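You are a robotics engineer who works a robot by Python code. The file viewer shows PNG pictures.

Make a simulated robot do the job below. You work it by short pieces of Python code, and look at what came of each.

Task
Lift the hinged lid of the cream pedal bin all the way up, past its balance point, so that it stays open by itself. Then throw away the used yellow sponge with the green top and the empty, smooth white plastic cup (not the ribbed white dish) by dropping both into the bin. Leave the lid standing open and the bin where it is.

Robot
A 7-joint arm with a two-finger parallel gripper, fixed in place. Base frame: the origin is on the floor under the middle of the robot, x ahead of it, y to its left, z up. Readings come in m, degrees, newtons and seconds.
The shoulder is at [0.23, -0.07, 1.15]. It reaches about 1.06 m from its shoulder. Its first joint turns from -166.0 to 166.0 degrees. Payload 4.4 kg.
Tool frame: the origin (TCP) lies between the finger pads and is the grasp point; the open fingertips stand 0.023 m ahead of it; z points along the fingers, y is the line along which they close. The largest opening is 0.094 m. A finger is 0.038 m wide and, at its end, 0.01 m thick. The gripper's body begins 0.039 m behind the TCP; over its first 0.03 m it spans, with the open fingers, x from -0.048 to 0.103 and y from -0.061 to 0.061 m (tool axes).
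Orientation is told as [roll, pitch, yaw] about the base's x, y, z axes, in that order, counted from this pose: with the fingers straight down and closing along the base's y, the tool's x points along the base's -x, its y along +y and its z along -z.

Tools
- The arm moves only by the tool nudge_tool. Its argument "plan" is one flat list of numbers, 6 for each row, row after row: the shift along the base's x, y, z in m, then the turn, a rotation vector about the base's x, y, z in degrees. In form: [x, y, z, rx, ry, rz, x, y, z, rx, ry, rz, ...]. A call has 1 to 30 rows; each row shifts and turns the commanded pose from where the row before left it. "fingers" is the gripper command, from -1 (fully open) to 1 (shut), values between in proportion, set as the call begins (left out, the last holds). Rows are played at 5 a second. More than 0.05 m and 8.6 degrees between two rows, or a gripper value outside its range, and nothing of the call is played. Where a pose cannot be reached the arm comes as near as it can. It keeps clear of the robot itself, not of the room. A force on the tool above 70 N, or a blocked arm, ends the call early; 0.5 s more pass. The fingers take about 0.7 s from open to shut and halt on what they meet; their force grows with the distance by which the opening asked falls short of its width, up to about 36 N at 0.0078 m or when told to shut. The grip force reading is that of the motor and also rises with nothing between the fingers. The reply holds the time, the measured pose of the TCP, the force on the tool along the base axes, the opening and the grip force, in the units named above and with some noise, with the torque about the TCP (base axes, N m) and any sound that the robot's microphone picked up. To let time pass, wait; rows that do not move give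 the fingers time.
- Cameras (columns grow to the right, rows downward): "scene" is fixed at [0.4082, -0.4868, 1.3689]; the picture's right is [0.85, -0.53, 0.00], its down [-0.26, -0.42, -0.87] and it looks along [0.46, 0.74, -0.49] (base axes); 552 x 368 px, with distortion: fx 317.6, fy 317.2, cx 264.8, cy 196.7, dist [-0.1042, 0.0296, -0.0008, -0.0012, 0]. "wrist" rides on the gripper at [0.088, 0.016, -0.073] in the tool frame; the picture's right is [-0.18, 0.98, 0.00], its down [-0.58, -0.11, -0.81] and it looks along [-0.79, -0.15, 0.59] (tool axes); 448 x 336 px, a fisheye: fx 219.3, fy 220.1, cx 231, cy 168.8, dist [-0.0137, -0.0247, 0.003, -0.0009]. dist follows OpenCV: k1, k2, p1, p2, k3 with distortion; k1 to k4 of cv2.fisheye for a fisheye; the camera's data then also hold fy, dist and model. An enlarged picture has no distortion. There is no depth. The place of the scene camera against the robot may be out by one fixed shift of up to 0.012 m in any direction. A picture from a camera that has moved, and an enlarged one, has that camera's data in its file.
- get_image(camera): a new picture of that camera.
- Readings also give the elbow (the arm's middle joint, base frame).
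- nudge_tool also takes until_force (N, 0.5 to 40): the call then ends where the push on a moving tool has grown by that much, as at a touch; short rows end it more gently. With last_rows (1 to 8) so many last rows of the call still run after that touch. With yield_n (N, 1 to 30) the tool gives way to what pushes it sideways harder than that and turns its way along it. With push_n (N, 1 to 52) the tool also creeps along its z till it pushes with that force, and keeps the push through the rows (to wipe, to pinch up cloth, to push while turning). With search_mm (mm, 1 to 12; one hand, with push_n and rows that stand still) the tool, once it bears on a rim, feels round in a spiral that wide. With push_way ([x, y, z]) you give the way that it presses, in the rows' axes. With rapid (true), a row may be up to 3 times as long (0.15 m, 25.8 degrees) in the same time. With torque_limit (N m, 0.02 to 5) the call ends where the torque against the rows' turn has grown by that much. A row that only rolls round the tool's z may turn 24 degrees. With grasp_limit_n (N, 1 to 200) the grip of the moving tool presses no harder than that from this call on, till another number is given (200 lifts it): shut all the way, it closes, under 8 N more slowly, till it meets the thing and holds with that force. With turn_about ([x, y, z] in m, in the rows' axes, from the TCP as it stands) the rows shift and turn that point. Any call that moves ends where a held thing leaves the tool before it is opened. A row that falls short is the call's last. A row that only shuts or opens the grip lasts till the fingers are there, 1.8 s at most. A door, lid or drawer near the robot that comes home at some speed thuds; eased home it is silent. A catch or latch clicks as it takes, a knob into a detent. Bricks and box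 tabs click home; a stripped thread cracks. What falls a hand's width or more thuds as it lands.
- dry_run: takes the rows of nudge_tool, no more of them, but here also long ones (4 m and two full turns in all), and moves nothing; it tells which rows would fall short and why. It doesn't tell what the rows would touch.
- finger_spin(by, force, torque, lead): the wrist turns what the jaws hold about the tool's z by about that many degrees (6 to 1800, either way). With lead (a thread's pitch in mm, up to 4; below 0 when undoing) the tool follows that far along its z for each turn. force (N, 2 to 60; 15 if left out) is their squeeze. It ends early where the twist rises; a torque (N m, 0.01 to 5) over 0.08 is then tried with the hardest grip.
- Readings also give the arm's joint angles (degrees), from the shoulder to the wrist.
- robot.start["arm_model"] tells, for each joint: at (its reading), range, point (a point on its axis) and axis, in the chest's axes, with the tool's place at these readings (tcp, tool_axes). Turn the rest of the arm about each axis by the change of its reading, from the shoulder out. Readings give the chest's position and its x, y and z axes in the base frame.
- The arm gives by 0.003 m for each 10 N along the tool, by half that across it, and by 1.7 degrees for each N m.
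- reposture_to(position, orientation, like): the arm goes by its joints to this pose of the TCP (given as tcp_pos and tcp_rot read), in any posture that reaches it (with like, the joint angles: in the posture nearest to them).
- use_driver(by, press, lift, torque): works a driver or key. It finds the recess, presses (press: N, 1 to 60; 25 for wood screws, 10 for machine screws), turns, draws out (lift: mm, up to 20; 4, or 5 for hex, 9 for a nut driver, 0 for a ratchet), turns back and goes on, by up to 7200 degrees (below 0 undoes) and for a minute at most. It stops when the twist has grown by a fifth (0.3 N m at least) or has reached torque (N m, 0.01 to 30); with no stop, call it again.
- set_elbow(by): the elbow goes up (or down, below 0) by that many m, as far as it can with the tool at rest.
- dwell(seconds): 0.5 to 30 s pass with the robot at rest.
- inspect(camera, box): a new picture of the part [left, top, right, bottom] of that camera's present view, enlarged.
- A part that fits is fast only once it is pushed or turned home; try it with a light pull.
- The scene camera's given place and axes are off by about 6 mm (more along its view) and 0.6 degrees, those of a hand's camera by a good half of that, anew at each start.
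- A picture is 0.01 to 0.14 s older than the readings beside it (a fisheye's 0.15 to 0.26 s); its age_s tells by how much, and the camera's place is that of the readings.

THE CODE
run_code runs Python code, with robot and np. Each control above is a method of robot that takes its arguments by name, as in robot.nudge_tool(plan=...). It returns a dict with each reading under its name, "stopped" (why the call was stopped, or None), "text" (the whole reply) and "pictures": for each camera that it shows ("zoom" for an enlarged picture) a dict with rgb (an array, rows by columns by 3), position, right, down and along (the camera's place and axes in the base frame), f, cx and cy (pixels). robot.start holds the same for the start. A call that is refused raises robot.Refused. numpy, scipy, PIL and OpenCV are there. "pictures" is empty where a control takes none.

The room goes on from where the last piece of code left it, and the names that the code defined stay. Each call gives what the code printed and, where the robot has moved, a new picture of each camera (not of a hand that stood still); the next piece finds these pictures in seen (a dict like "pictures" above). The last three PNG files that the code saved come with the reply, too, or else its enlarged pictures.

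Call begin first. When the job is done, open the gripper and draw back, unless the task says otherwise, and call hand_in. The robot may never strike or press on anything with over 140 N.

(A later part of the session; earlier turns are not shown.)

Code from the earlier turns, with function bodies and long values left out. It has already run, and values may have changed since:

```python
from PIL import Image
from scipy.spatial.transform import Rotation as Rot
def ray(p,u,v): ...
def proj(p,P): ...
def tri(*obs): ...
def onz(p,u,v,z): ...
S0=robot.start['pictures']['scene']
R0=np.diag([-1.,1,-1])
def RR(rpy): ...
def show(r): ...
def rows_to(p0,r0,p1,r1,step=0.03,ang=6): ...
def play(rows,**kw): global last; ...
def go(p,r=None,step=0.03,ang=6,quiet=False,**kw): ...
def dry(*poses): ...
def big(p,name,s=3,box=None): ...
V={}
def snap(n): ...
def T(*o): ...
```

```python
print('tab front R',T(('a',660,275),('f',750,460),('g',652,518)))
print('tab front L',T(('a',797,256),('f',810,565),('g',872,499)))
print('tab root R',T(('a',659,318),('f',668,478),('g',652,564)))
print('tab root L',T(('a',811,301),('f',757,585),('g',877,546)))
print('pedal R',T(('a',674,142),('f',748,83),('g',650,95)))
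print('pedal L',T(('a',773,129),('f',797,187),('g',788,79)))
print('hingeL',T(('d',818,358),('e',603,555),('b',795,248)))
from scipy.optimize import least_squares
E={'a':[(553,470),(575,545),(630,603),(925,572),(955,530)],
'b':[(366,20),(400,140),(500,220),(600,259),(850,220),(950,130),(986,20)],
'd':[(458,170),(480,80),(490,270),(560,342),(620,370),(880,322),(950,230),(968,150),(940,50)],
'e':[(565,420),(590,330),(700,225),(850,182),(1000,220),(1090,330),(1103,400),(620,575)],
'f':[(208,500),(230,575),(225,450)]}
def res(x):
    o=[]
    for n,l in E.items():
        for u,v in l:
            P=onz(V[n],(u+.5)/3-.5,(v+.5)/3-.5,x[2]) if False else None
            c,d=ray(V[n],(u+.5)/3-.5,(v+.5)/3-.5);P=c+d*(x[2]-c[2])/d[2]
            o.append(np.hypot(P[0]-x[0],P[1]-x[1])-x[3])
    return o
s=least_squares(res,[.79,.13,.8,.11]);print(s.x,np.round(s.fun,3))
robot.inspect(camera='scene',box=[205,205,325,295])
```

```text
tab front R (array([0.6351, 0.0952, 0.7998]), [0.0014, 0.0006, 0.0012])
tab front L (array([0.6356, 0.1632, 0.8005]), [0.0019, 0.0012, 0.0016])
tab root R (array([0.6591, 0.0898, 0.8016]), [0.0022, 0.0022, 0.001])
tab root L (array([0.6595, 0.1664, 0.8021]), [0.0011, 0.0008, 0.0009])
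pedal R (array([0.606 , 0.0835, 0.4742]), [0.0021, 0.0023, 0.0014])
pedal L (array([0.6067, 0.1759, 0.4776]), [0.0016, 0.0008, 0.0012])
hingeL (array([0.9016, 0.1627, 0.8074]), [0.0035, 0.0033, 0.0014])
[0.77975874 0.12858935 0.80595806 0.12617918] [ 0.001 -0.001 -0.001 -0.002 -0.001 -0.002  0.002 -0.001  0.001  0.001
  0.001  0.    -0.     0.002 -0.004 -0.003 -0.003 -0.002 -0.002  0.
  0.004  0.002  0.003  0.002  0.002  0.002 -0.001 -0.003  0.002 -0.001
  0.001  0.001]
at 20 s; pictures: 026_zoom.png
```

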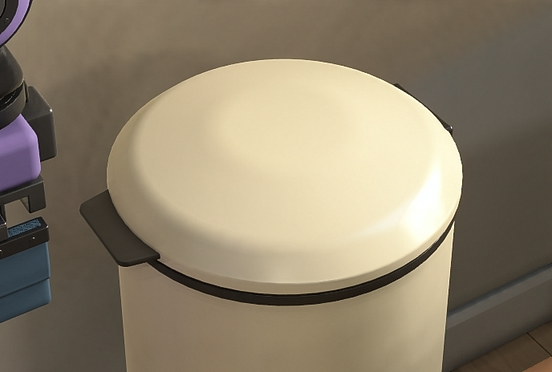

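```python
print('cart corner',[onz(S0,82,224,z) for z in (0.8,0.85,0.9,0.95)],[onz(S0,125,366,z) for z in (0.8,0.85,0.9,0.95)])
H=np.array([0.903,0.129,0.800])
def ori(a): # closing axis in the xz plane; a = turn about base y from straight down
    return list((Rot.from_euler('y',a,degrees=True)*RR([0,0,90])).as_euler('xyz',degrees=True))
for a in (-60,-70,-80,-90):
    print(a,np.round(ori(a),1))
    dry(([0.56,0.129,0.90],[0,0,90]),([0.57,0.129,0.85],ori(a)),([0.59,0.129,0.81],ori(a)),([0.625,0.129,0.80],ori(a)),([0.66,0.129,0.94],ori(a+30)),([0.76,0.129,1.04],ori(a+60)),([0.97,0.129,1.07],ori(a+105)))
```

```text
cart corner [array([0.3387, 0.5263, 0.8   ]), array([0.3448, 0.4373, 0.85  ]), array([0.3509, 0.3482, 0.9   ]), array([0.357 , 0.2592, 0.95  ])] [array([ 0.3627, -0.0526,  0.8   ]), array([ 0.3667, -0.0907,  0.85  ]), array([ 0.3707, -0.1289,  0.9   ]), array([ 0.3747, -0.1671,  0.95  ])]
-60 [-60.   0.  90.]
would fall short: row 2, 7 (row 2: joint 4 at its end (1 is at the shoulder); short by 0.02 m and 26.0 degrees; no clear posture reaches the last pose from here; it does with the tool turned by [0.0, -30.0, 0.0] degrees about the base axes)
-70 [-70.  -0.  90.]
would fall short: row 2 (row 2: joint 4 at its end (1 is at the shoulder); short by 0.027 m and 39.0 degrees; another posture of the arm reaches the last pose)
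-80 [-80.  -0.  90.]
would fall short: row 2 (row 2: joint 4 at its end (1 is at the shoulder); short by 0.03 m and 49.0 degrees; another posture of the arm reaches the last pose)
-90 [-90.   0.  90.]
would fall short: row 2 (row 2: joint 4 at its end (1 is at the shoulder); short by 0.032 m and 59.0 degrees; another posture of the arm reaches the last pose)
at 20 s; pictures: scene, wrist
```

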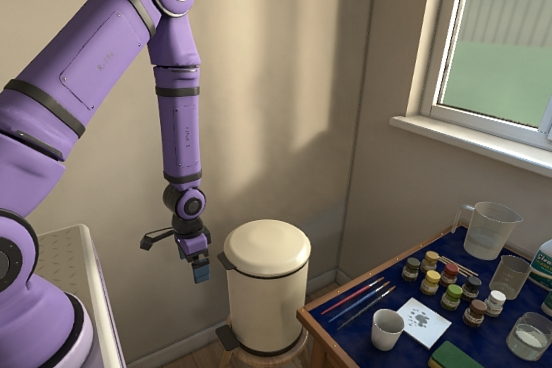

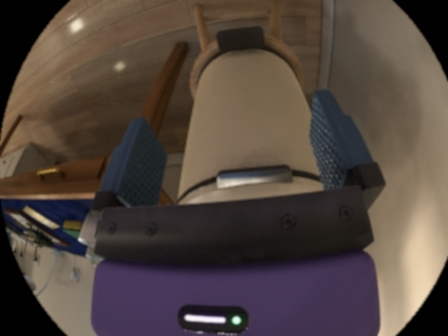

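```python
def lidpose(th,a,g,s=0.014,off=0.0,r=0.268):
    t=np.radians(th);aa=np.radians(a)
    Ept=H+r*np.array([-np.cos(t),0,np.sin(t)])-0.003*np.array([np.sin(t),0,np.cos(t)])
    z=np.array([-np.sin(aa),0,-np.cos(aa)]);n=np.array([np.cos(aa),0,-np.sin(aa)])
    return Ept+n*(g/2-off)+z*(s-0.023),ori(a)
for th,a in [(0,-60),(15,-60),(30,-55),(45,-45),(60,-30),(90,0),(110,20)]: print(th,lidpose(th,a,0.094)[0].round(3),lidpose(th,a,0.014)[0].round(3))
dry(([0.60,0.129,0.92],[0,0,0]),([0.60,0.129,0.92],[0,0,90]),([0.63,0.129,0.89],ori(-35)),([0.61,0.129,0.835],ori(-60)),lidpose(0,-60,.094,off=.01),lidpose(15,-60,.094),lidpose(30,-55,.094),lidpose(45,-45,.094),lidpose(45,-45,.014),lidpose(60,-30,.014),lidpose(90,0,.014),lidpose(110,20,.014))
```

```text
0 [0.651 0.129 0.842] [0.631 0.129 0.808]
15 [0.659 0.129 0.912] [0.639 0.129 0.877]
30 [0.689 0.129 0.975] [0.666 0.129 0.942]
45 [0.738 0.129 1.027] [0.71  0.129 0.999]
60 [0.803 0.129 1.062] [0.768 0.129 1.042]
90 [0.947 0.129 1.077] [0.907 0.129 1.077]
110 [1.039 0.129 1.045] [1.001 0.129 1.059]
every row is in reach
at 20 s; pictures: scene, wrist
```

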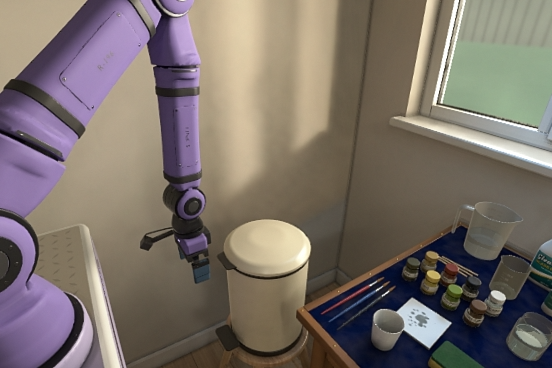

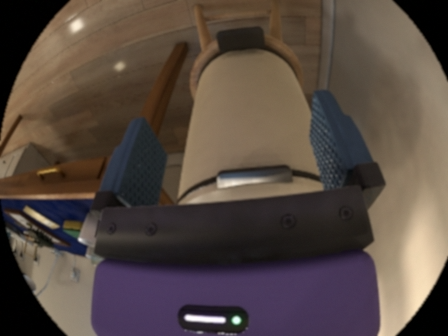

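```python
go([0.60,0.129,0.92],[0,0,0])
go([0.60,0.129,0.92],[0,0,90],ang=8)
go([0.63,0.129,0.89],ori(-35),step=0.02,ang=4)
go([0.612,0.129,0.836],ori(-60),step=0.01,ang=3)
big(snap('h'),'h.png')
z=robot.inspect(camera='scene',box=[150,200,300,300])['pictures']['zoom'];Image.fromarray(z['rgb']).save('z.png')
```

```text
{'time': 20.9, 'tcp_pos': [0.599, 0.1313, 0.921], 'tcp_rot': [-0.1, 0.0, 0.1], 'force': [-0.4, 1.5, -0.7], 'wrist_torque': [-0.01, -0.03, -0.02], 'width': 0.0938, 'grip_force': 0.1, 'joint angles': [-33.8, 36.7, -5.9, 134.2, 20.3, 9.9, 9.0], 'elbow': [0.4919, 0.0988, 1.5011], 'stopped': None}
  > joints allow a turn about the tool's z of: [210.0, -270.0]
{'time': 23.6, 'tcp_pos': [0.6036, 0.127, 0.9194], 'tcp_rot': [0.5, -0.2, 89.7], 'force': [0.5, 0.6, -0.3], 'wrist_torque': [0.0, 0.0, 0.03], 'width': 0.0938, 'grip_force': 0.0, 'joint angles': [-21.4, 36.9, 7.2, 133.9, -22.1, 10.5, -40.6], 'elbow': [0.5188, 0.0459, 1.4968], 'stopped': None}
  > joints allow a turn about the tool's z of: [300.0, -180.0]
{'time': 25.8, 'tcp_pos': [0.627, 0.1278, 0.8893], 'tcp_rot': [-35.2, -0.1, 90.2], 'force': [0.3, -0.8, -0.5], 'wrist_torque': [-0.06, 0.03, 0.01], 'width': 0.0938, 'grip_force': 0.0, 'joint angles': [-66.0, 52.7, -34.7, 141.4, -1.9, -33.4, -39.0], 'elbow': [0.4104, 0.2785, 1.405], 'stopped': None}
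  > joints allow a turn about the tool's z of: [350.0, -210.0]
{'time': 27.9, 'tcp_pos': [0.613, 0.1298, 0.8361], 'tcp_rot': [-59.9, 0.0, 90.0], 'force': [0.2, -0.7, -0.7], 'wrist_torque': [0.0, -0.02, 0.01], 'width': 0.0938, 'grip_force': 0.0, 'joint angles': [-79.5, 75.3, -34.3, 140.9, 29.3, -56.3, -35.9], 'elbow': [0.3351, 0.3792, 1.2352], 'stopped': None}
  > joints allow a turn about the tool's z of: [340.0, -60.0]
at 28 s; pictures: scene, wrist, h.png, z.png
```

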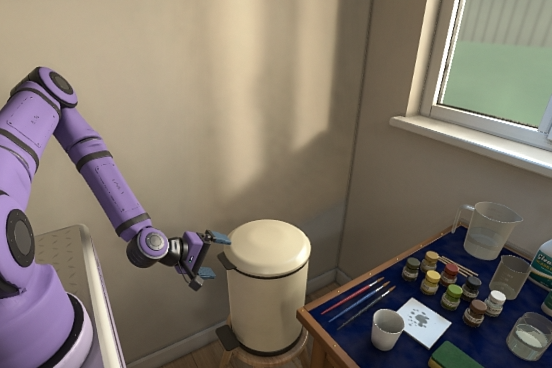

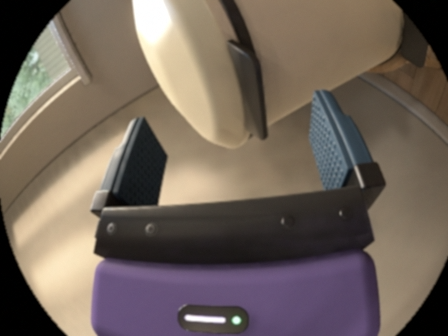

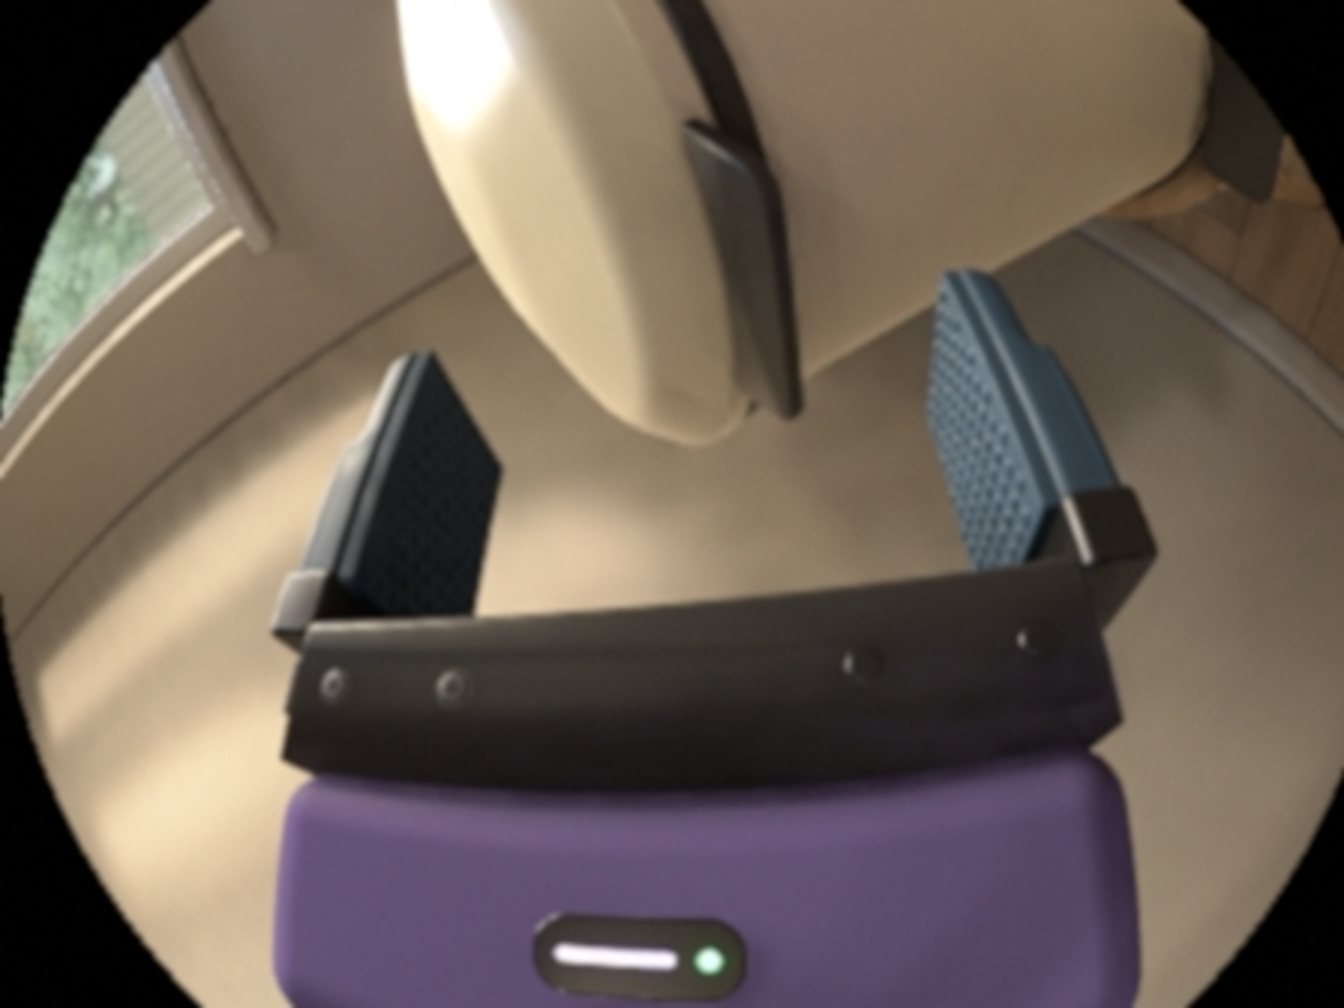

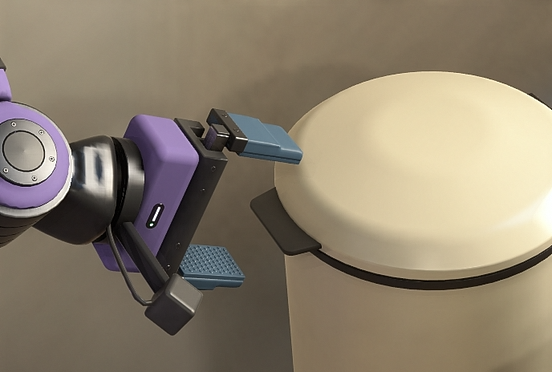

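```python
last=robot.set_elbow(by=0.10);show(last)
print('tab front R',T(('a',660,275),('f',750,460),('g',652,518),('h',755,170)))
print('tab root R',T(('a',659,318),('f',668,478),('g',652,564),('h',685,125)))
print('tab front L',T(('a',797,256),('f',810,565),('g',872,499),('h',788,420)))
def toolpts(r,pts):
    R=RR(r['tcp_rot']).as_matrix()@R0
    return np.array(r['tcp_pos'])+np.array(pts)@R.T
print(proj(V['h'],toolpts(last,[[.019,.047,.023],[-.019,.047,.023],[.019,-.047,.023],[-.019,-.047,.023]]))*3+1)
dry(lidpose(0,-60,.094,off=.01),lidpose(15,-60,.094),lidpose(30,-55,.094),lidpose(45,-45,.094),lidpose(45,-45,.014),lidpose(60,-30,.014),lidpose(90,0,.014),lidpose(110,20,.014))
```

```text
{'time': 29.6, 'tcp_pos': [0.6119, 0.1304, 0.8349], 'tcp_rot': [-59.9, 0.2, 90.0], 'force': [0.2, -0.4, 0.9], 'wrist_torque': [0.0, 0.02, 0.0], 'width': 0.0938, 'grip_force': 0.0, 'joint angles': [-52.0, 64.5, -9.7, 140.8, 35.7, -73.0, -65.0], 'elbow': [0.5046, 0.2713, 1.3133], 'stopped': None}
  > out of reach, approached as far as the arm can: row 1
tab front R (array([0.6357, 0.0942, 0.8006]), [0.0012, 0.0008, 0.0026, 0.0036])
tab root R (array([0.6593, 0.0891, 0.8021]), [0.0024, 0.0018, 0.0018, 0.002])
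tab front L (array([0.6369, 0.1624, 0.8005]), [0.0025, 0.0005, 0.0025, 0.0037])
[[948.13066485 289.31610942]
 [933.51958338 430.08423753]
 [455.42432864 361.43038252]
 [524.97466891 479.18981901]]
every row is in reach
at 30 s; pictures: scene, wrist
```

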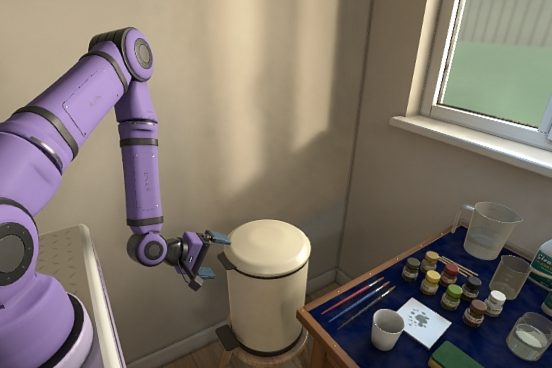

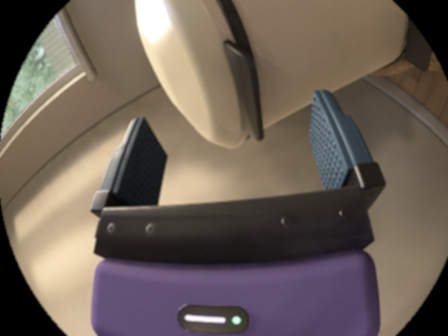

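```python
OBS={'tfR':[('a',660,275),('f',750,460),('g',652,518),('h',757,165)],
'tfL':[('a',797,256),('f',810,565),('g',872,499),('h',788,422)],
'trR':[('a',659,318),('f',668,478),('g',652,564),('h',685,125)],
'trL':[('a',811,301),('f',757,585),('g',877,546)],
'pR':[('a',674,142),('f',748,83),('g',650,95)],
'pL':[('a',773,129),('f',797,187),('g',788,79),('h',1268,205)],
'hR':[('d',665,378),('c',582,15),('e',562,445),('b',660,268)],
'hL':[('d',818,358),('e',603,555),('b',795,248)],
'redend':[('b',257,151),('c',194,20),('d',338,262),('f',119,146)],
'bluecorner':[('b',274,108),('d',367,225),('f',133,91)],
'nail1':[('b',368,240),('c',274,71),('e',556,20),('f',97,309)],
'nail2':[('b',449,367),('c',357,233),('e',325,109)],
'paper':[('b',247,334),('c',153,210),('d',246,474)],
'paper2':[('b',332,416),('c',235,316),('d',277,627)],
'paper3':[('b',256,449),('c',166,368),('d',200,639)],
'redtip':[('c',318,275),('e',277,68)]}
def corr(p,x):
    q=dict(p);A=np.stack([p['right'],p['down'],p['along']],1)
    B=A@Rot.from_rotvec(x[:3],degrees=True).as_matrix()
    q['right'],q['down'],q['along']=B.T;q['position']=p['position']+A@x[3:6]
    return q
names=list(OBS);X0=np.array([T(*OBS[n])[0] for n in names])
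def res(x):
    o=[];C={n:corr(V[n],x) for n in V}
    for i,n in enumerate(names):
        for c,u,v in OBS[n]:
            o+=list((proj(C[c],x[6+3*i:9+3*i])[0]*3+1-[u,v])/3)
    return np.r_[o,x[:3]/0.6,x[3:6]/0.004]
s=least_squares(res,np.r_[np.zeros(6),X0.ravel()],x_scale=np.r_[np.ones(3),np.ones(3+X0.size)*.005],loss='soft_l1')
CX=s.x[:6];print(CX.round(4),np.sqrt(np.mean(s.fun**2)))
for i,n in enumerate(names): print(n,s.x[6+3*i:9+3*i].round(4))
print(proj(corr(V['h'],CX),toolpts({'tcp_pos':[0.613, 0.1298, 0.8361],'tcp_rot':[-59.9,0,90]},[[.019,.047,.023],[-.019,.047,.023],[.019,-.047,.023],[-.019,-.047,.023]]))*3+1)
```

```text
[-1.131e-01  3.636e-01  1.383e-01 -2.400e-03  4.200e-03 -2.000e-04] 1.871639405219183
tfR [0.6372 0.0944 0.8043]
tfL [0.6375 0.163  0.8051]
trR [0.6606 0.0903 0.8059]
trL [0.6611 0.1654 0.8075]
pR [0.6079 0.085  0.4839]
pL [0.6107 0.1758 0.4849]
hR [0.9041 0.0965 0.8126]
hL [0.904  0.1627 0.8121]
redend [ 0.7868 -0.1147  0.7542]
bluecorner [ 0.7681 -0.1115  0.732 ]
nail1 [ 0.8751 -0.0803  0.7531]
nail2 [ 0.9941 -0.079   0.7557]
paper [ 0.9078 -0.2138  0.7606]
paper2 [ 1.016  -0.2065  0.7575]
paper3 [ 1.0251 -0.3049  0.7644]
redtip [ 1.0063 -0.1111  0.7678]
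[[944.97410842 264.89933   ]
 [931.1149682  408.01522123]
 [456.18092757 336.99401535]
 [523.72873721 458.14653091]]
at 30 s; pictures: none, as the robot has not moved
```

```python
k=0
for n in names:
    l=[]
    for c,u,v in OBS[n]:
        l.append((c,s.fun[k:k+2].round(1).tolist()));k+=2
    print(n,l)
```

```text
tfR [('a', [0.6, -0.6]), ('f', [-0.8, -1.8]), ('g', [-0.6, 0.9]), ('h', [0.0, 0.8])]
tfL [('a', [1.4, -0.2]), ('f', [0.5, -0.8]), ('g', [-0.2, 0.0]), ('h', [-0.6, -0.2])]
trR [('a', [1.2, 0.1]), ('f', [1.8, -2.0]), ('g', [0.9, 0.2]), ('h', [-0.8, -0.7])]
trL [('a', [0.2, -0.0]), ('f', [0.0, -0.1]), ('g', [-0.1, 0.1])]
pR [('a', [0.5, -0.4]), ('f', [0.2, -0.5]), ('g', [0.0, 0.6])]
pL [('a', [0.1, 0.4]), ('f', [-1.5, -0.1]), ('g', [-0.3, 0.7]), ('h', [1.5, 3.0])]
hR [('d', [-0.3, 0.1]), ('c', [0.1, 0.6]), ('e', [0.2, 0.4]), ('b', [-0.2, -0.7])]
hL [('d', [-0.3, 0.3]), ('e', [-0.2, 0.7]), ('b', [-0.0, -0.7])]
redend [('b', [0.8, -0.7]), ('c', [-1.9, -9.7]), ('d', [0.2, 1.2]), ('f', [-1.0, -0.1])]
bluecorner [('b', [-2.3, -0.5]), ('d', [-2.1, 6.8]), ('f', [13.8, 0.9])]
nail1 [('b', [-0.0, -1.1]), ('c', [0.8, 0.4]), ('e', [0.3, -0.1]), ('f', [-1.9, 0.2])]
nail2 [('b', [-0.1, -0.8]), ('c', [-0.2, 0.6]), ('e', [0.1, 0.3])]
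paper [('b', [0.2, -0.3]), ('c', [0.4, 0.1]), ('d', [-0.8, -0.1])]
paper2 [('b', [-0.4, -0.0]), ('c', [0.1, 0.9]), ('d', [0.7, -0.5])]
paper3 [('b', [0.5, -0.3]), ('c', [-0.3, -0.1]), ('d', [-0.3, 0.2])]
redtip [('c', [-0.0, 0.6]), ('e', [0.5, 0.1])]
at 30 s; pictures: none, as the robot has not moved
```

```python
OBS.pop('bluecorner');OBS['redend'].pop(1);OBS['pL'].pop(3)
names=list(OBS);X0=np.array([T(*OBS[n])[0] for n in names])
s=least_squares(res,np.r_[np.zeros(6),X0.ravel()],x_scale=np.r_[np.ones(3),np.ones(3+X0.size)*.005],loss='soft_l1')
CX=s.x[:6];print(CX.round(4),np.sqrt(np.mean(s.fun**2)))
for i,n in enumerate(names): print(n,s.x[6+3*i:9+3*i].round(4))
H=np.array([0.904,0.129,0.803])
go(*lidpose(0,-60,.094,off=.009),step=0.005,until_force=3)
big(snap('i'),'i.png')
z=robot.inspect(camera='scene',box=[180,220,270,290])['pictures']['zoom'];Image.fromarray(z['rgb']).save('z.png')
```

```text
[ 0.0719  0.4157  0.126  -0.0023  0.0045  0.0005] 0.5955897567953203
tfR [0.6371 0.0947 0.8042]
tfL [0.6374 0.163  0.8047]
trR [0.6604 0.0906 0.8056]
trL [0.6609 0.1656 0.8069]
pR [0.6074 0.0853 0.4813]
pL [0.6077 0.1768 0.4853]
hR [0.9038 0.0967 0.8118]
hL [0.9036 0.163  0.8112]
redend [ 0.7845 -0.1133  0.7556]
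nail1 [ 0.875  -0.0802  0.7526]
nail2 [ 0.9946 -0.0792  0.7538]
paper [ 0.9074 -0.2123  0.7608]
paper2 [ 1.0152 -0.2049  0.7573]
paper3 [ 1.0242 -0.3028  0.7642]
redtip [ 1.0068 -0.1114  0.7662]
{'time': 31.6, 'tcp_pos': [0.648, 0.1281, 0.8397], 'tcp_rot': [-59.9, 0.1, 90.0], 'force': [-0.4, 1.0, 0.2], 'wrist_torque': [-0.01, -0.02, 0.0], 'width': 0.0938, 'grip_force': 0.1, 'joint angles': [-49.9, 63.2, -12.3, 138.0, 32.1, -69.6, -66.6], 'elbow': [0.5168, 0.256, 1.3248], 'stopped': None}
  > joints allow a turn about the tool's z of: [340.0, -170.0]
at 32 s; pictures: scene, wrist, i.png, z.png
```

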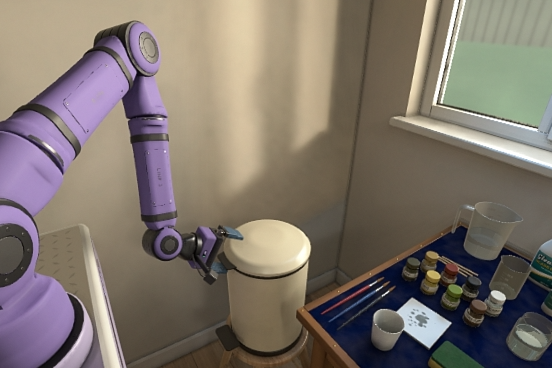

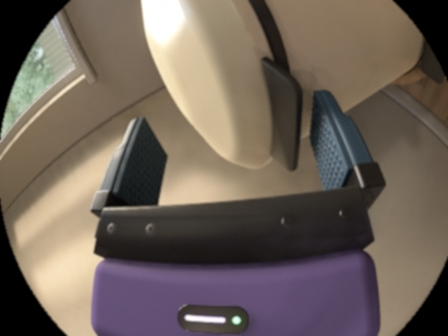

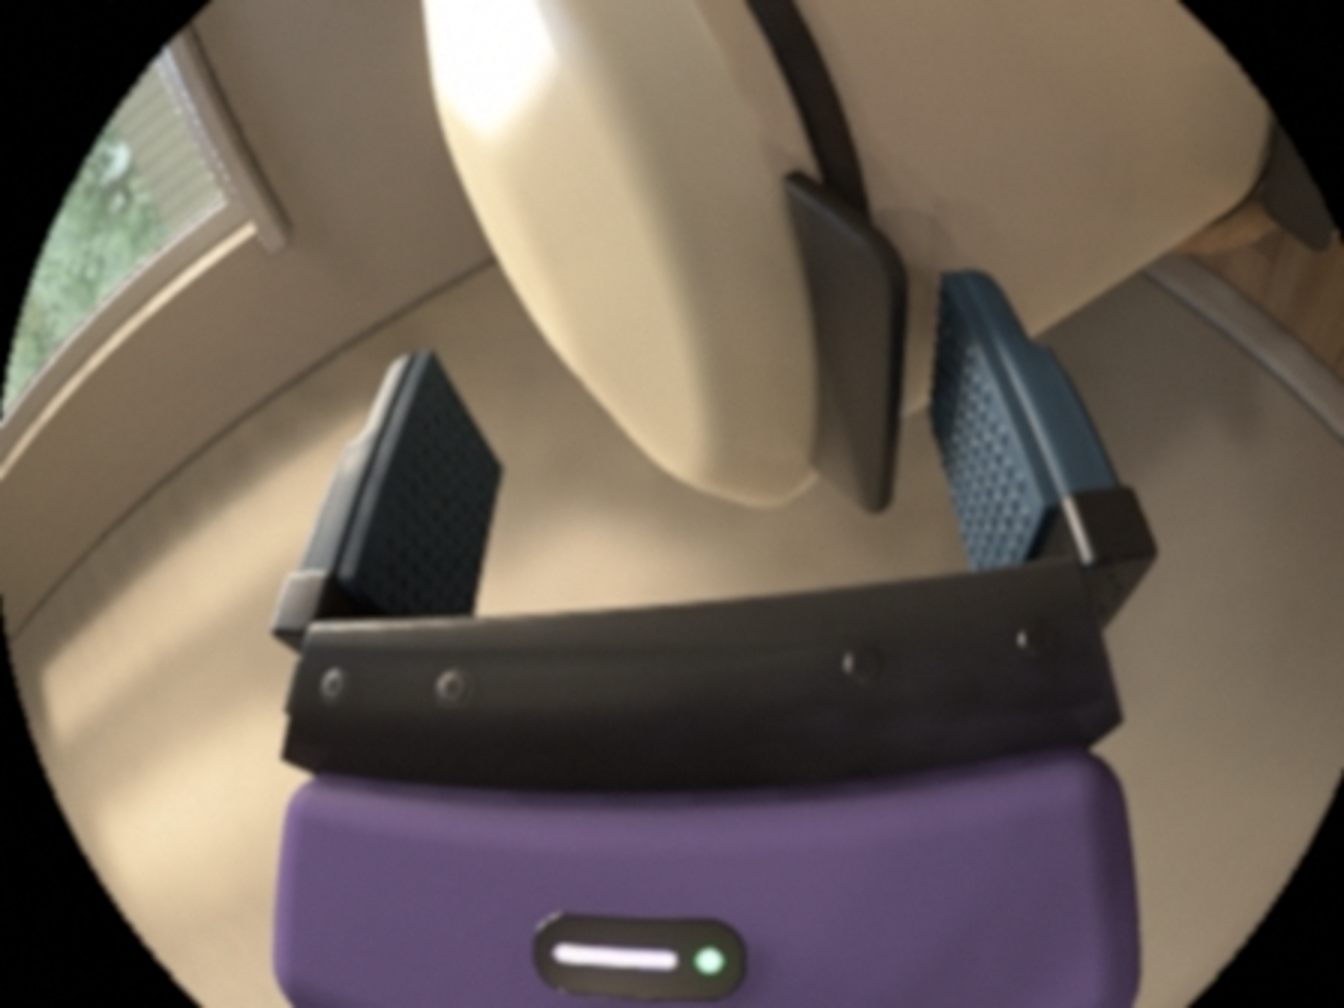

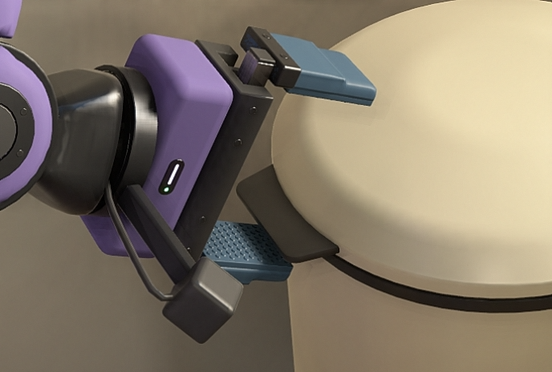

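```python
def path(poses,step=0.012,ang=3,**kw):
    p,r=last['tcp_pos'],last['tcp_rot'];rows=[]
    for p1,r1 in poses:
        rows+=rows_to(p,r,p1,r1,step,ang);p,r=p1,r1
    play(rows,**kw);show(last)
def look(n,box):
    big(snap(n),n+'.png')
    z=robot.inspect(camera='scene',box=box)['pictures']['zoom'];Image.fromarray(z['rgb']).save('z.png');return z
path([lidpose(t,-60,.094,s=.016) for t in np.arange(0,15.1,1.5)],until_force=6)
look('j',[170,170,330,290]);
```

```text
{'time': 35.0, 'tcp_pos': [0.6617, 0.1282, 0.9128], 'tcp_rot': [-60.2, -0.1, 90.0], 'force': [-1.2, 0.5, -0.1], 'wrist_torque': [-0.03, 0.0, 0.01], 'width': 0.0938, 'grip_force': 0.1, 'joint angles': [-50.4, 52.0, -15.3, 141.7, 30.2, -63.5, -70.4], 'elbow': [0.4874, 0.224, 1.4059], 'stopped': None}
  > joints allow a turn about the tool's z of: [350.0, -200.0]
at 35 s; pictures: scene, wrist, j.png, z.png
```

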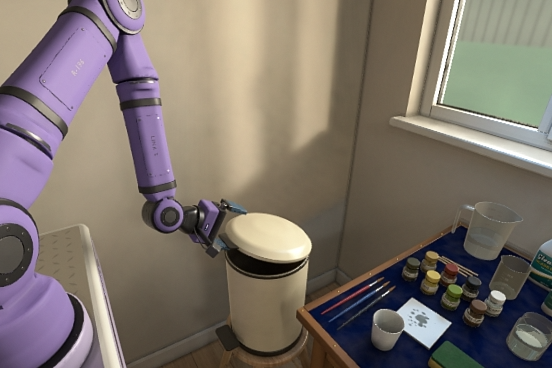

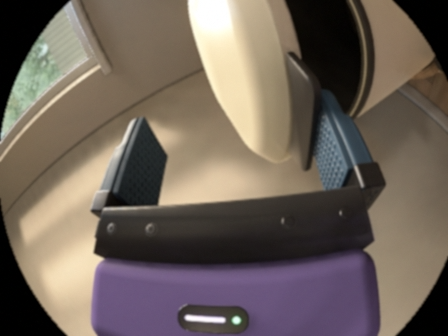

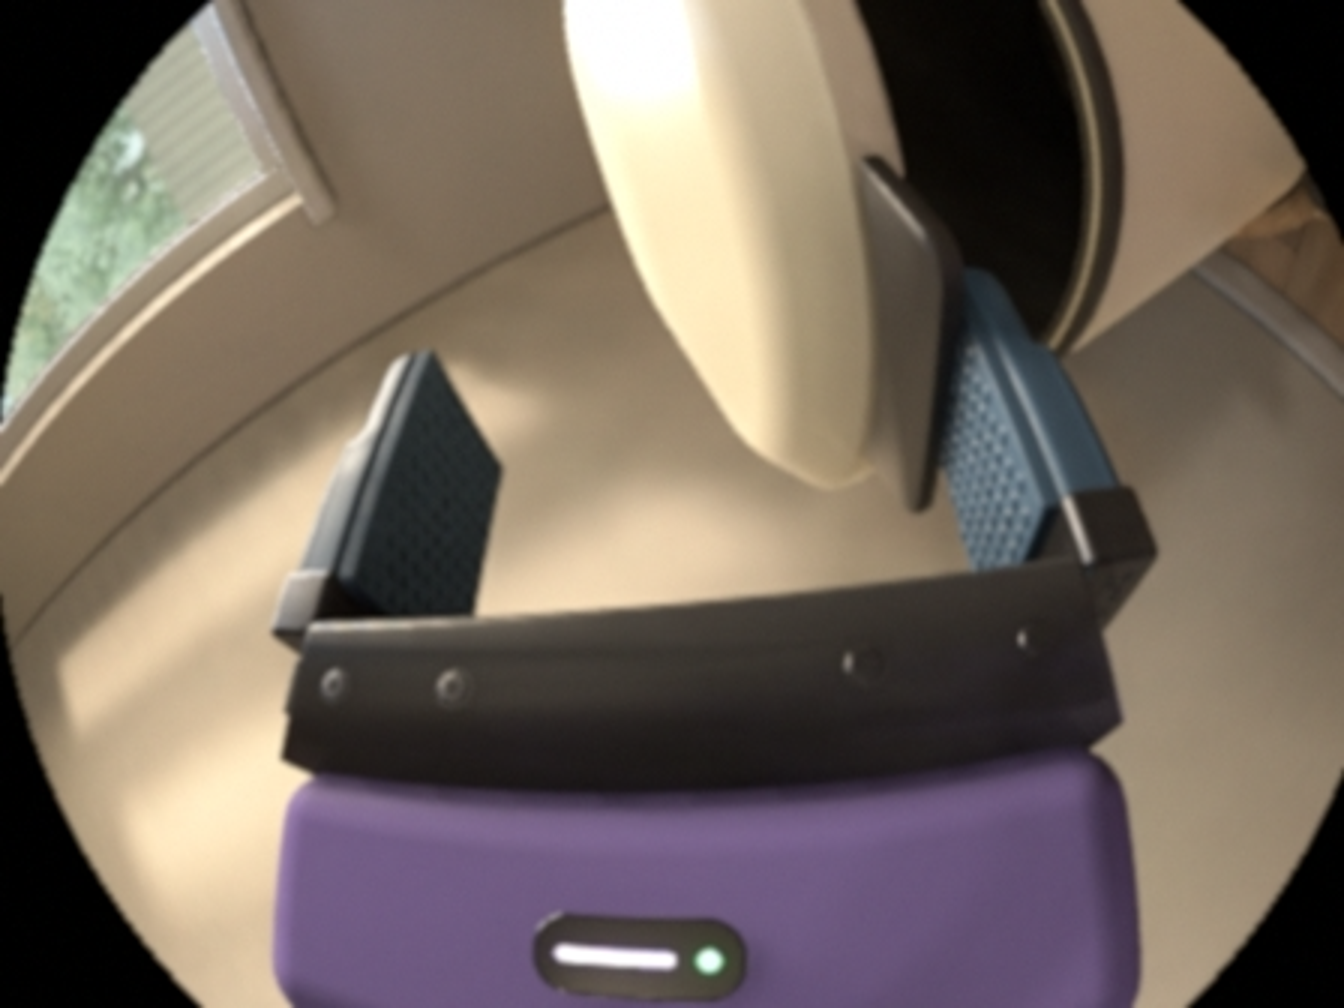

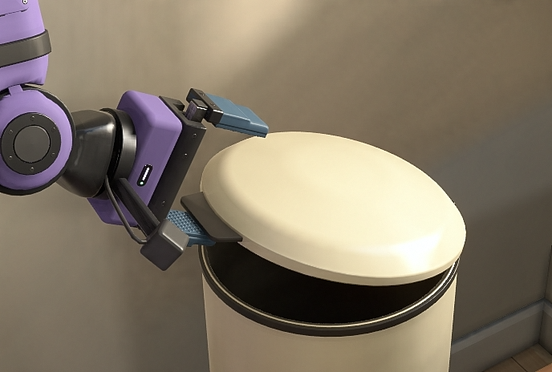

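```python
A=lambda t: np.interp(t,[15,30,50,120],[-60,-52,-35,35])
path([lidpose(t,A(t),.094,s=.016) for t in np.arange(16,50.1,2)],until_force=6)
look('k',[170,110,350,290]);
```

```text
{'time': 42.0, 'tcp_pos': [0.764, 0.1305, 1.0382], 'tcp_rot': [-34.7, -0.1, 90.1], 'force': [-1.0, 0.0, 0.0], 'wrist_torque': [-0.04, 0.01, -0.01], 'width': 0.0938, 'grip_force': 0.1, 'joint angles': [-45.7, 30.7, -25.0, 125.9, 24.8, -6.3, -88.0], 'elbow': [0.4334, 0.1132, 1.5278], 'stopped': None}
  > joints allow a turn about the tool's z of: [330.0, -220.0]
at 42 s; pictures: scene, wrist, k.png, z.png
```

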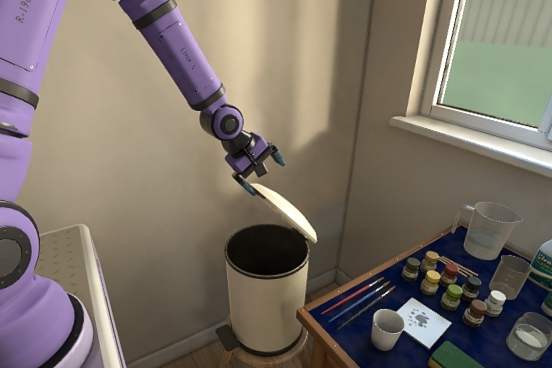

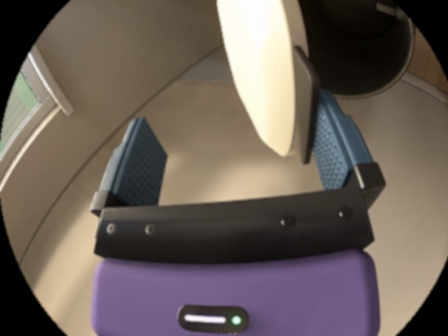

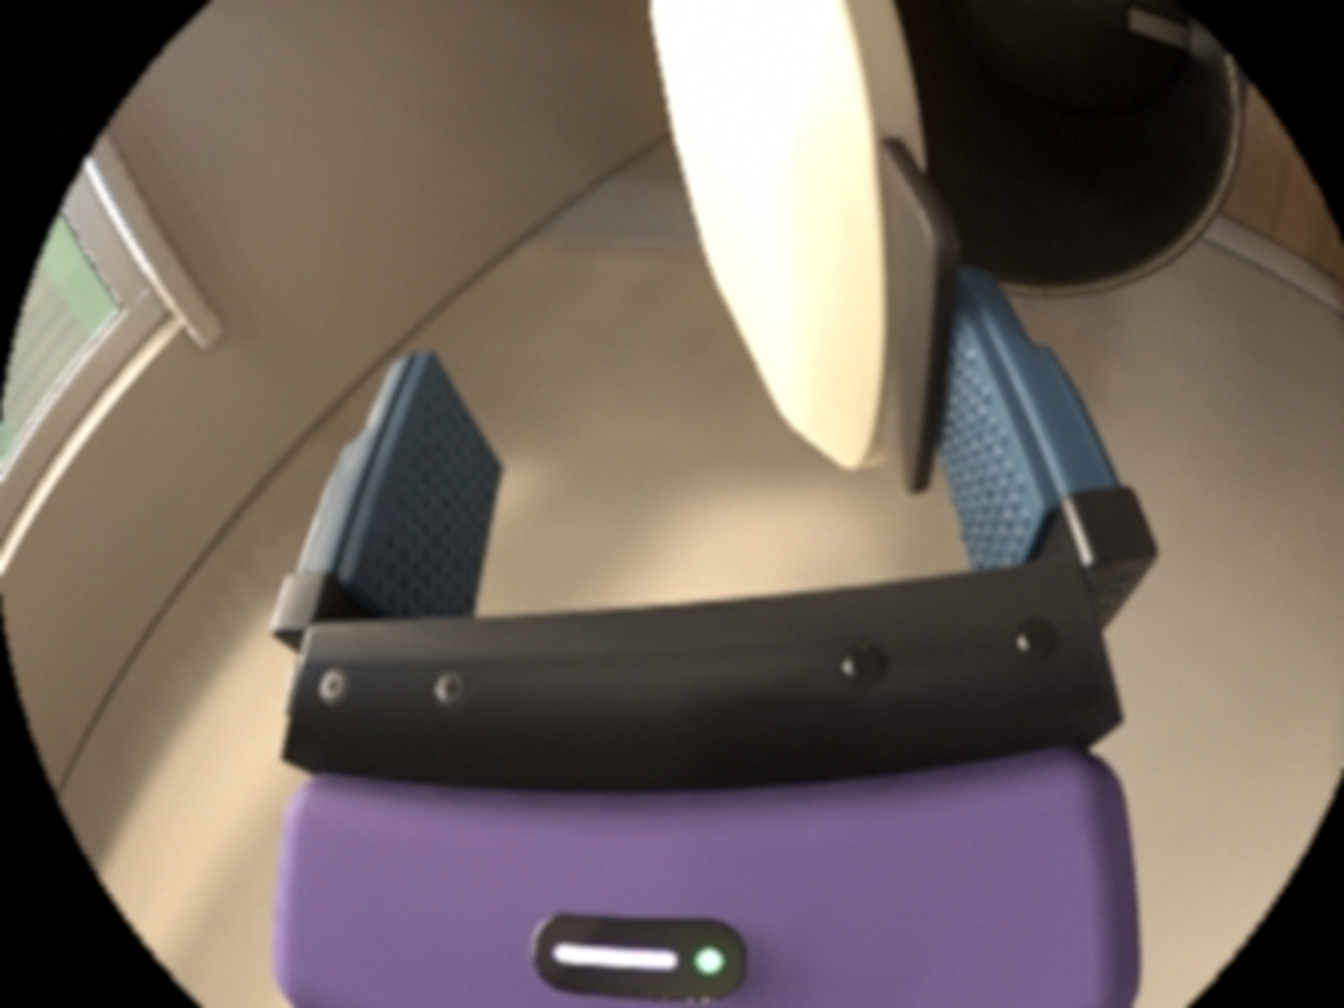

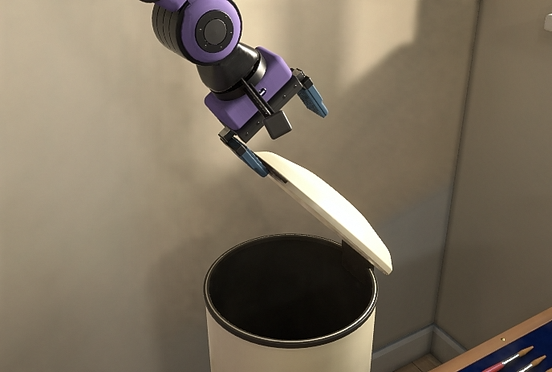

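```python
def tab_in_tool(n,uv1,uv2):
    p=corr(V[n],CX);R=RR(last['tcp_rot']).as_matrix()@R0;o=[]
    for (u,v),y in ((uv1,0.0947),(uv2,0.163)):
        c,d=ray(p,(u-1)/3,(v-1)/3);P=c+d*(y-c[1])/d[1]
        o.append((P.round(4),(R.T@(P-last['tcp_pos'])).round(4),round(np.degrees(np.arctan2(P[2]-H[2],H[0]-P[0])),1),round(np.hypot(P[2]-H[2],H[0]-P[0]),4)))
    return o
print(tab_in_tool('k',(948,250),(917,490)))
for g in [0.082,0.07,0.058,0.046,0.034,0.024]:
    go(*lidpose(51,A(50),g,s=.016),step=0.006,quiet=True,fingers=1-2*g/0.094)
show(last)
look('l',[220,130,330,250]);
```

```text
[(array([0.7315, 0.0947, 1.0149]), array([0.0358, 0.04  , 0.0006]), np.float64(50.9), np.float64(0.2732)), (array([0.7351, 0.163 , 1.0052]), array([-0.0325,  0.0425,  0.0108]), np.float64(50.1), np.float64(0.2634))]
{'time': 46.5, 'tcp_pos': [0.7389, 0.1293, 1.0225], 'tcp_rot': [-35.0, -0.2, 90.1], 'force': [-0.6, 0.5, -0.9], 'wrist_torque': [-0.01, 0.01, 0.03], 'width': 0.0245, 'grip_force': 0.0, 'joint angles': [-45.4, 30.8, -22.7, 129.9, 24.4, -11.1, -86.4], 'elbow': [0.4321, 0.1135, 1.5304], 'stopped': None}
  > joints allow a turn about the tool's z of: [360.0, -220.0]
at 47 s; pictures: scene, wrist, l.png, z.png
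```

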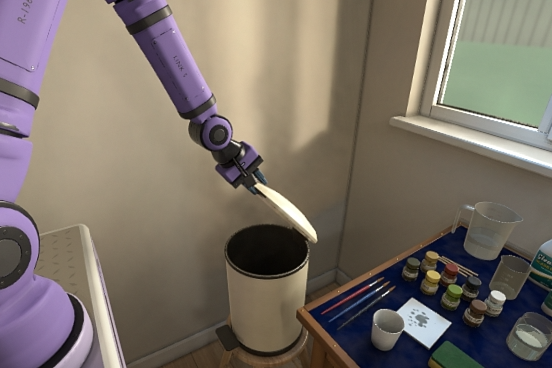

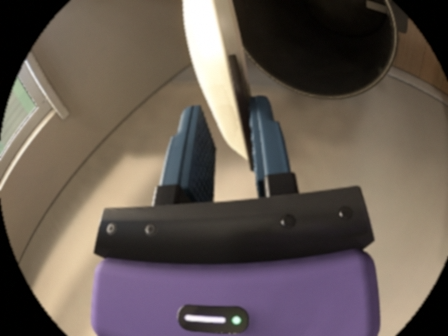

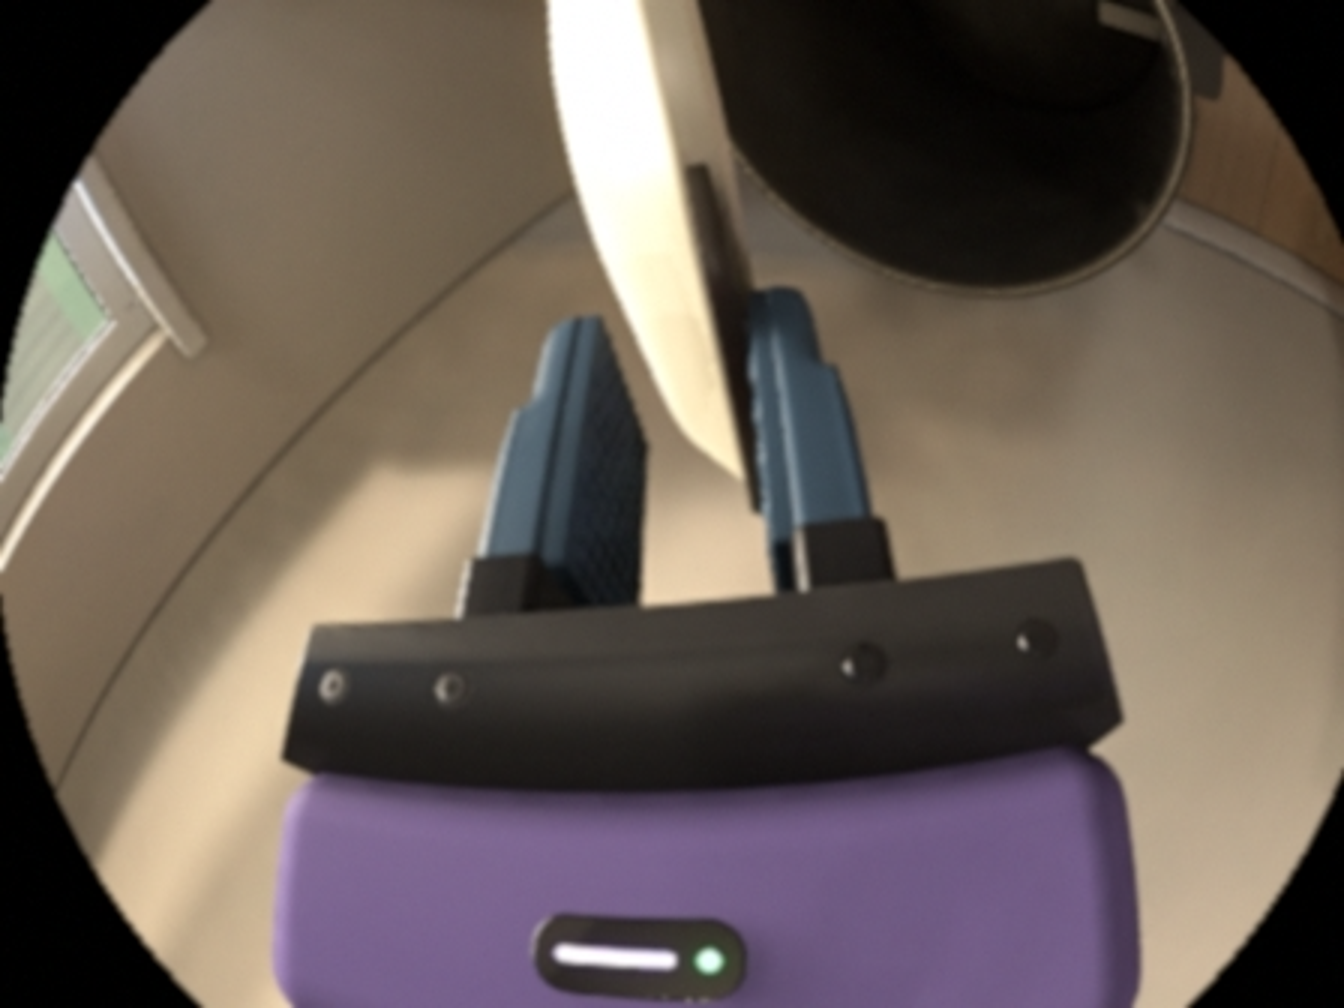

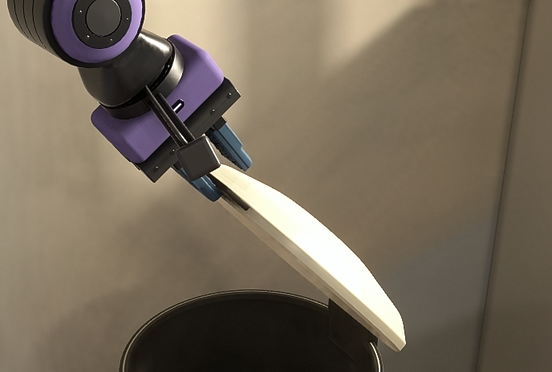

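```python
G=0.016
go(*lidpose(52,A(52),G,s=.014),step=0.006,quiet=True,fingers=1-2*G/0.094)
path([lidpose(t,A(t),G,s=.014) for t in np.arange(54,84.1,2)],until_force=4)
look('m',[220,110,370,270]);
```

```text
{'time': 54.0, 'tcp_pos': [0.882, 0.1278, 1.0777], 'tcp_rot': [-1.1, -0.1, 89.9], 'force': [-0.3, -0.2, 0.5], 'wrist_torque': [0.04, 0.0, -0.01], 'width': 0.0156, 'grip_force': 0.0, 'joint angles': [-34.6, 42.1, -26.7, 89.5, 22.1, 52.5, -89.3], 'elbow': [0.5212, 0.1067, 1.47], 'stopped': None}
  > joints allow a turn about the tool's z of: [290.0, -140.0]
at 54 s; pictures: scene, wrist, m.png, z.png
```

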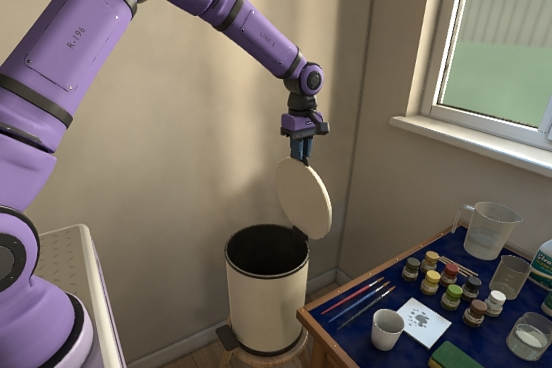

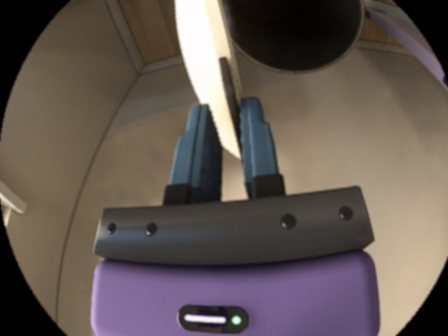

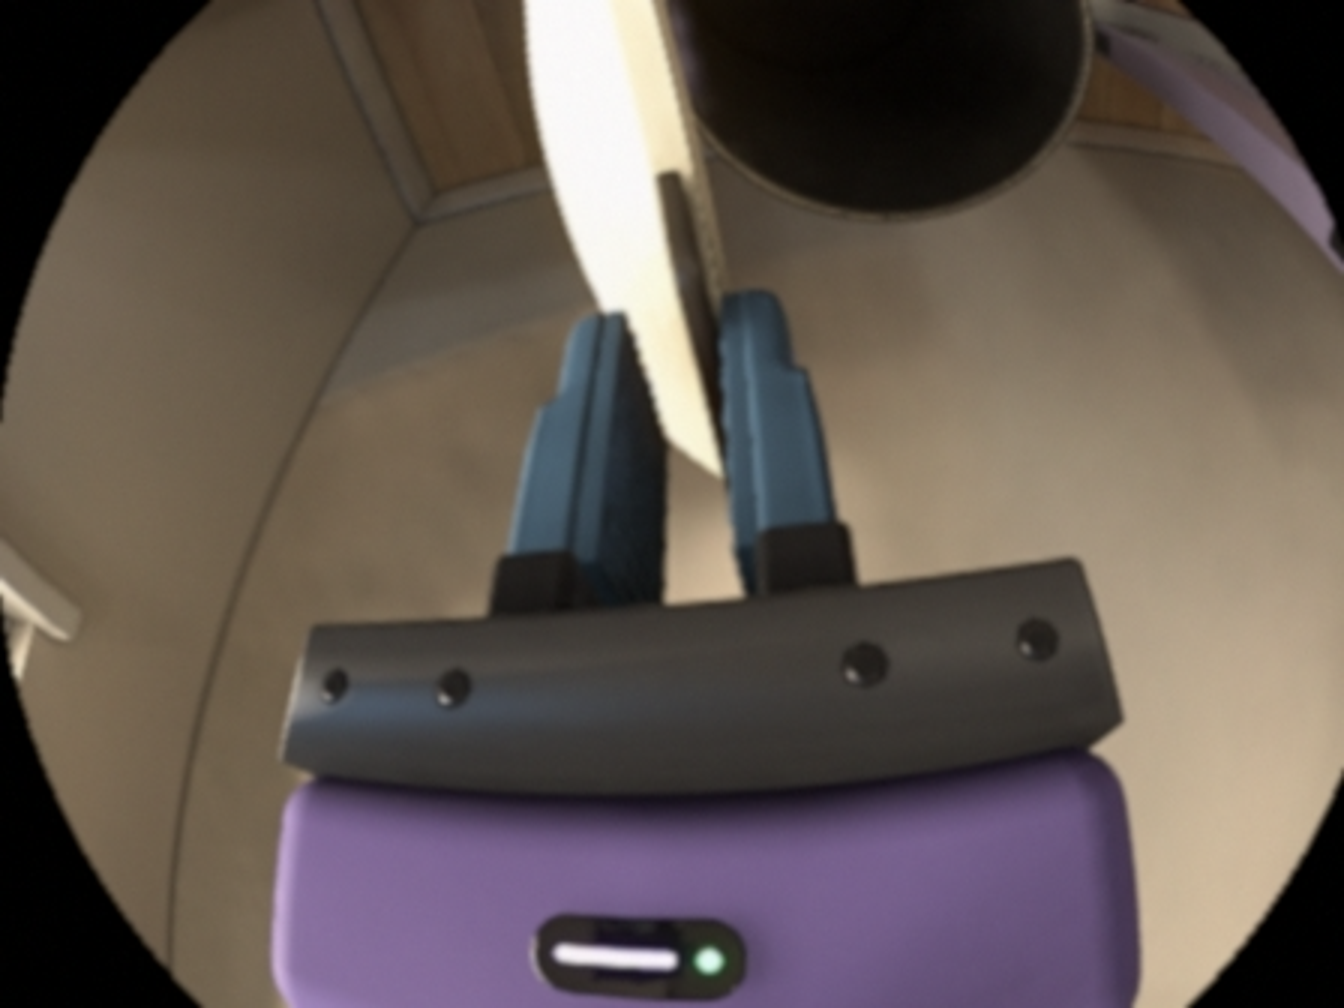

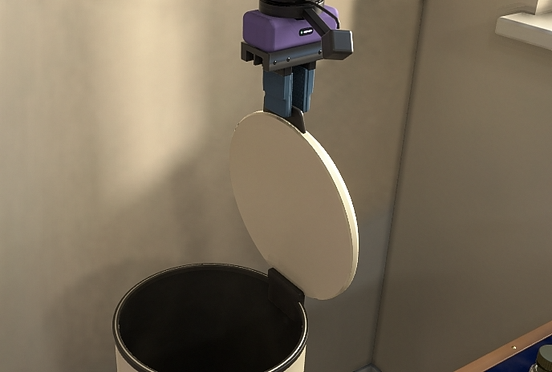

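```python
path([lidpose(t,A(t),G,s=.014) for t in np.arange(85,93.1,1)],until_force=2)
look('n',[240,110,370,270]);
```

```text
{'time': 56.2, 'tcp_pos': [0.9237, 0.1291, 1.0804], 'tcp_rot': [7.7, 0.0, 90.1], 'force': [-0.9, -0.5, -0.6], 'wrist_torque': [0.02, 0.02, 0.02], 'width': 0.0156, 'grip_force': 0.0, 'joint angles': [-30.0, 49.3, -25.7, 74.7, 22.3, 68.5, -88.8], 'elbow': [0.5673, 0.1052, 1.4243], 'stopped': None}
  > joints allow a turn about the tool's z of: [280.0, -130.0]
at 56 s; pictures: scene, wrist, n.png, z.png
```

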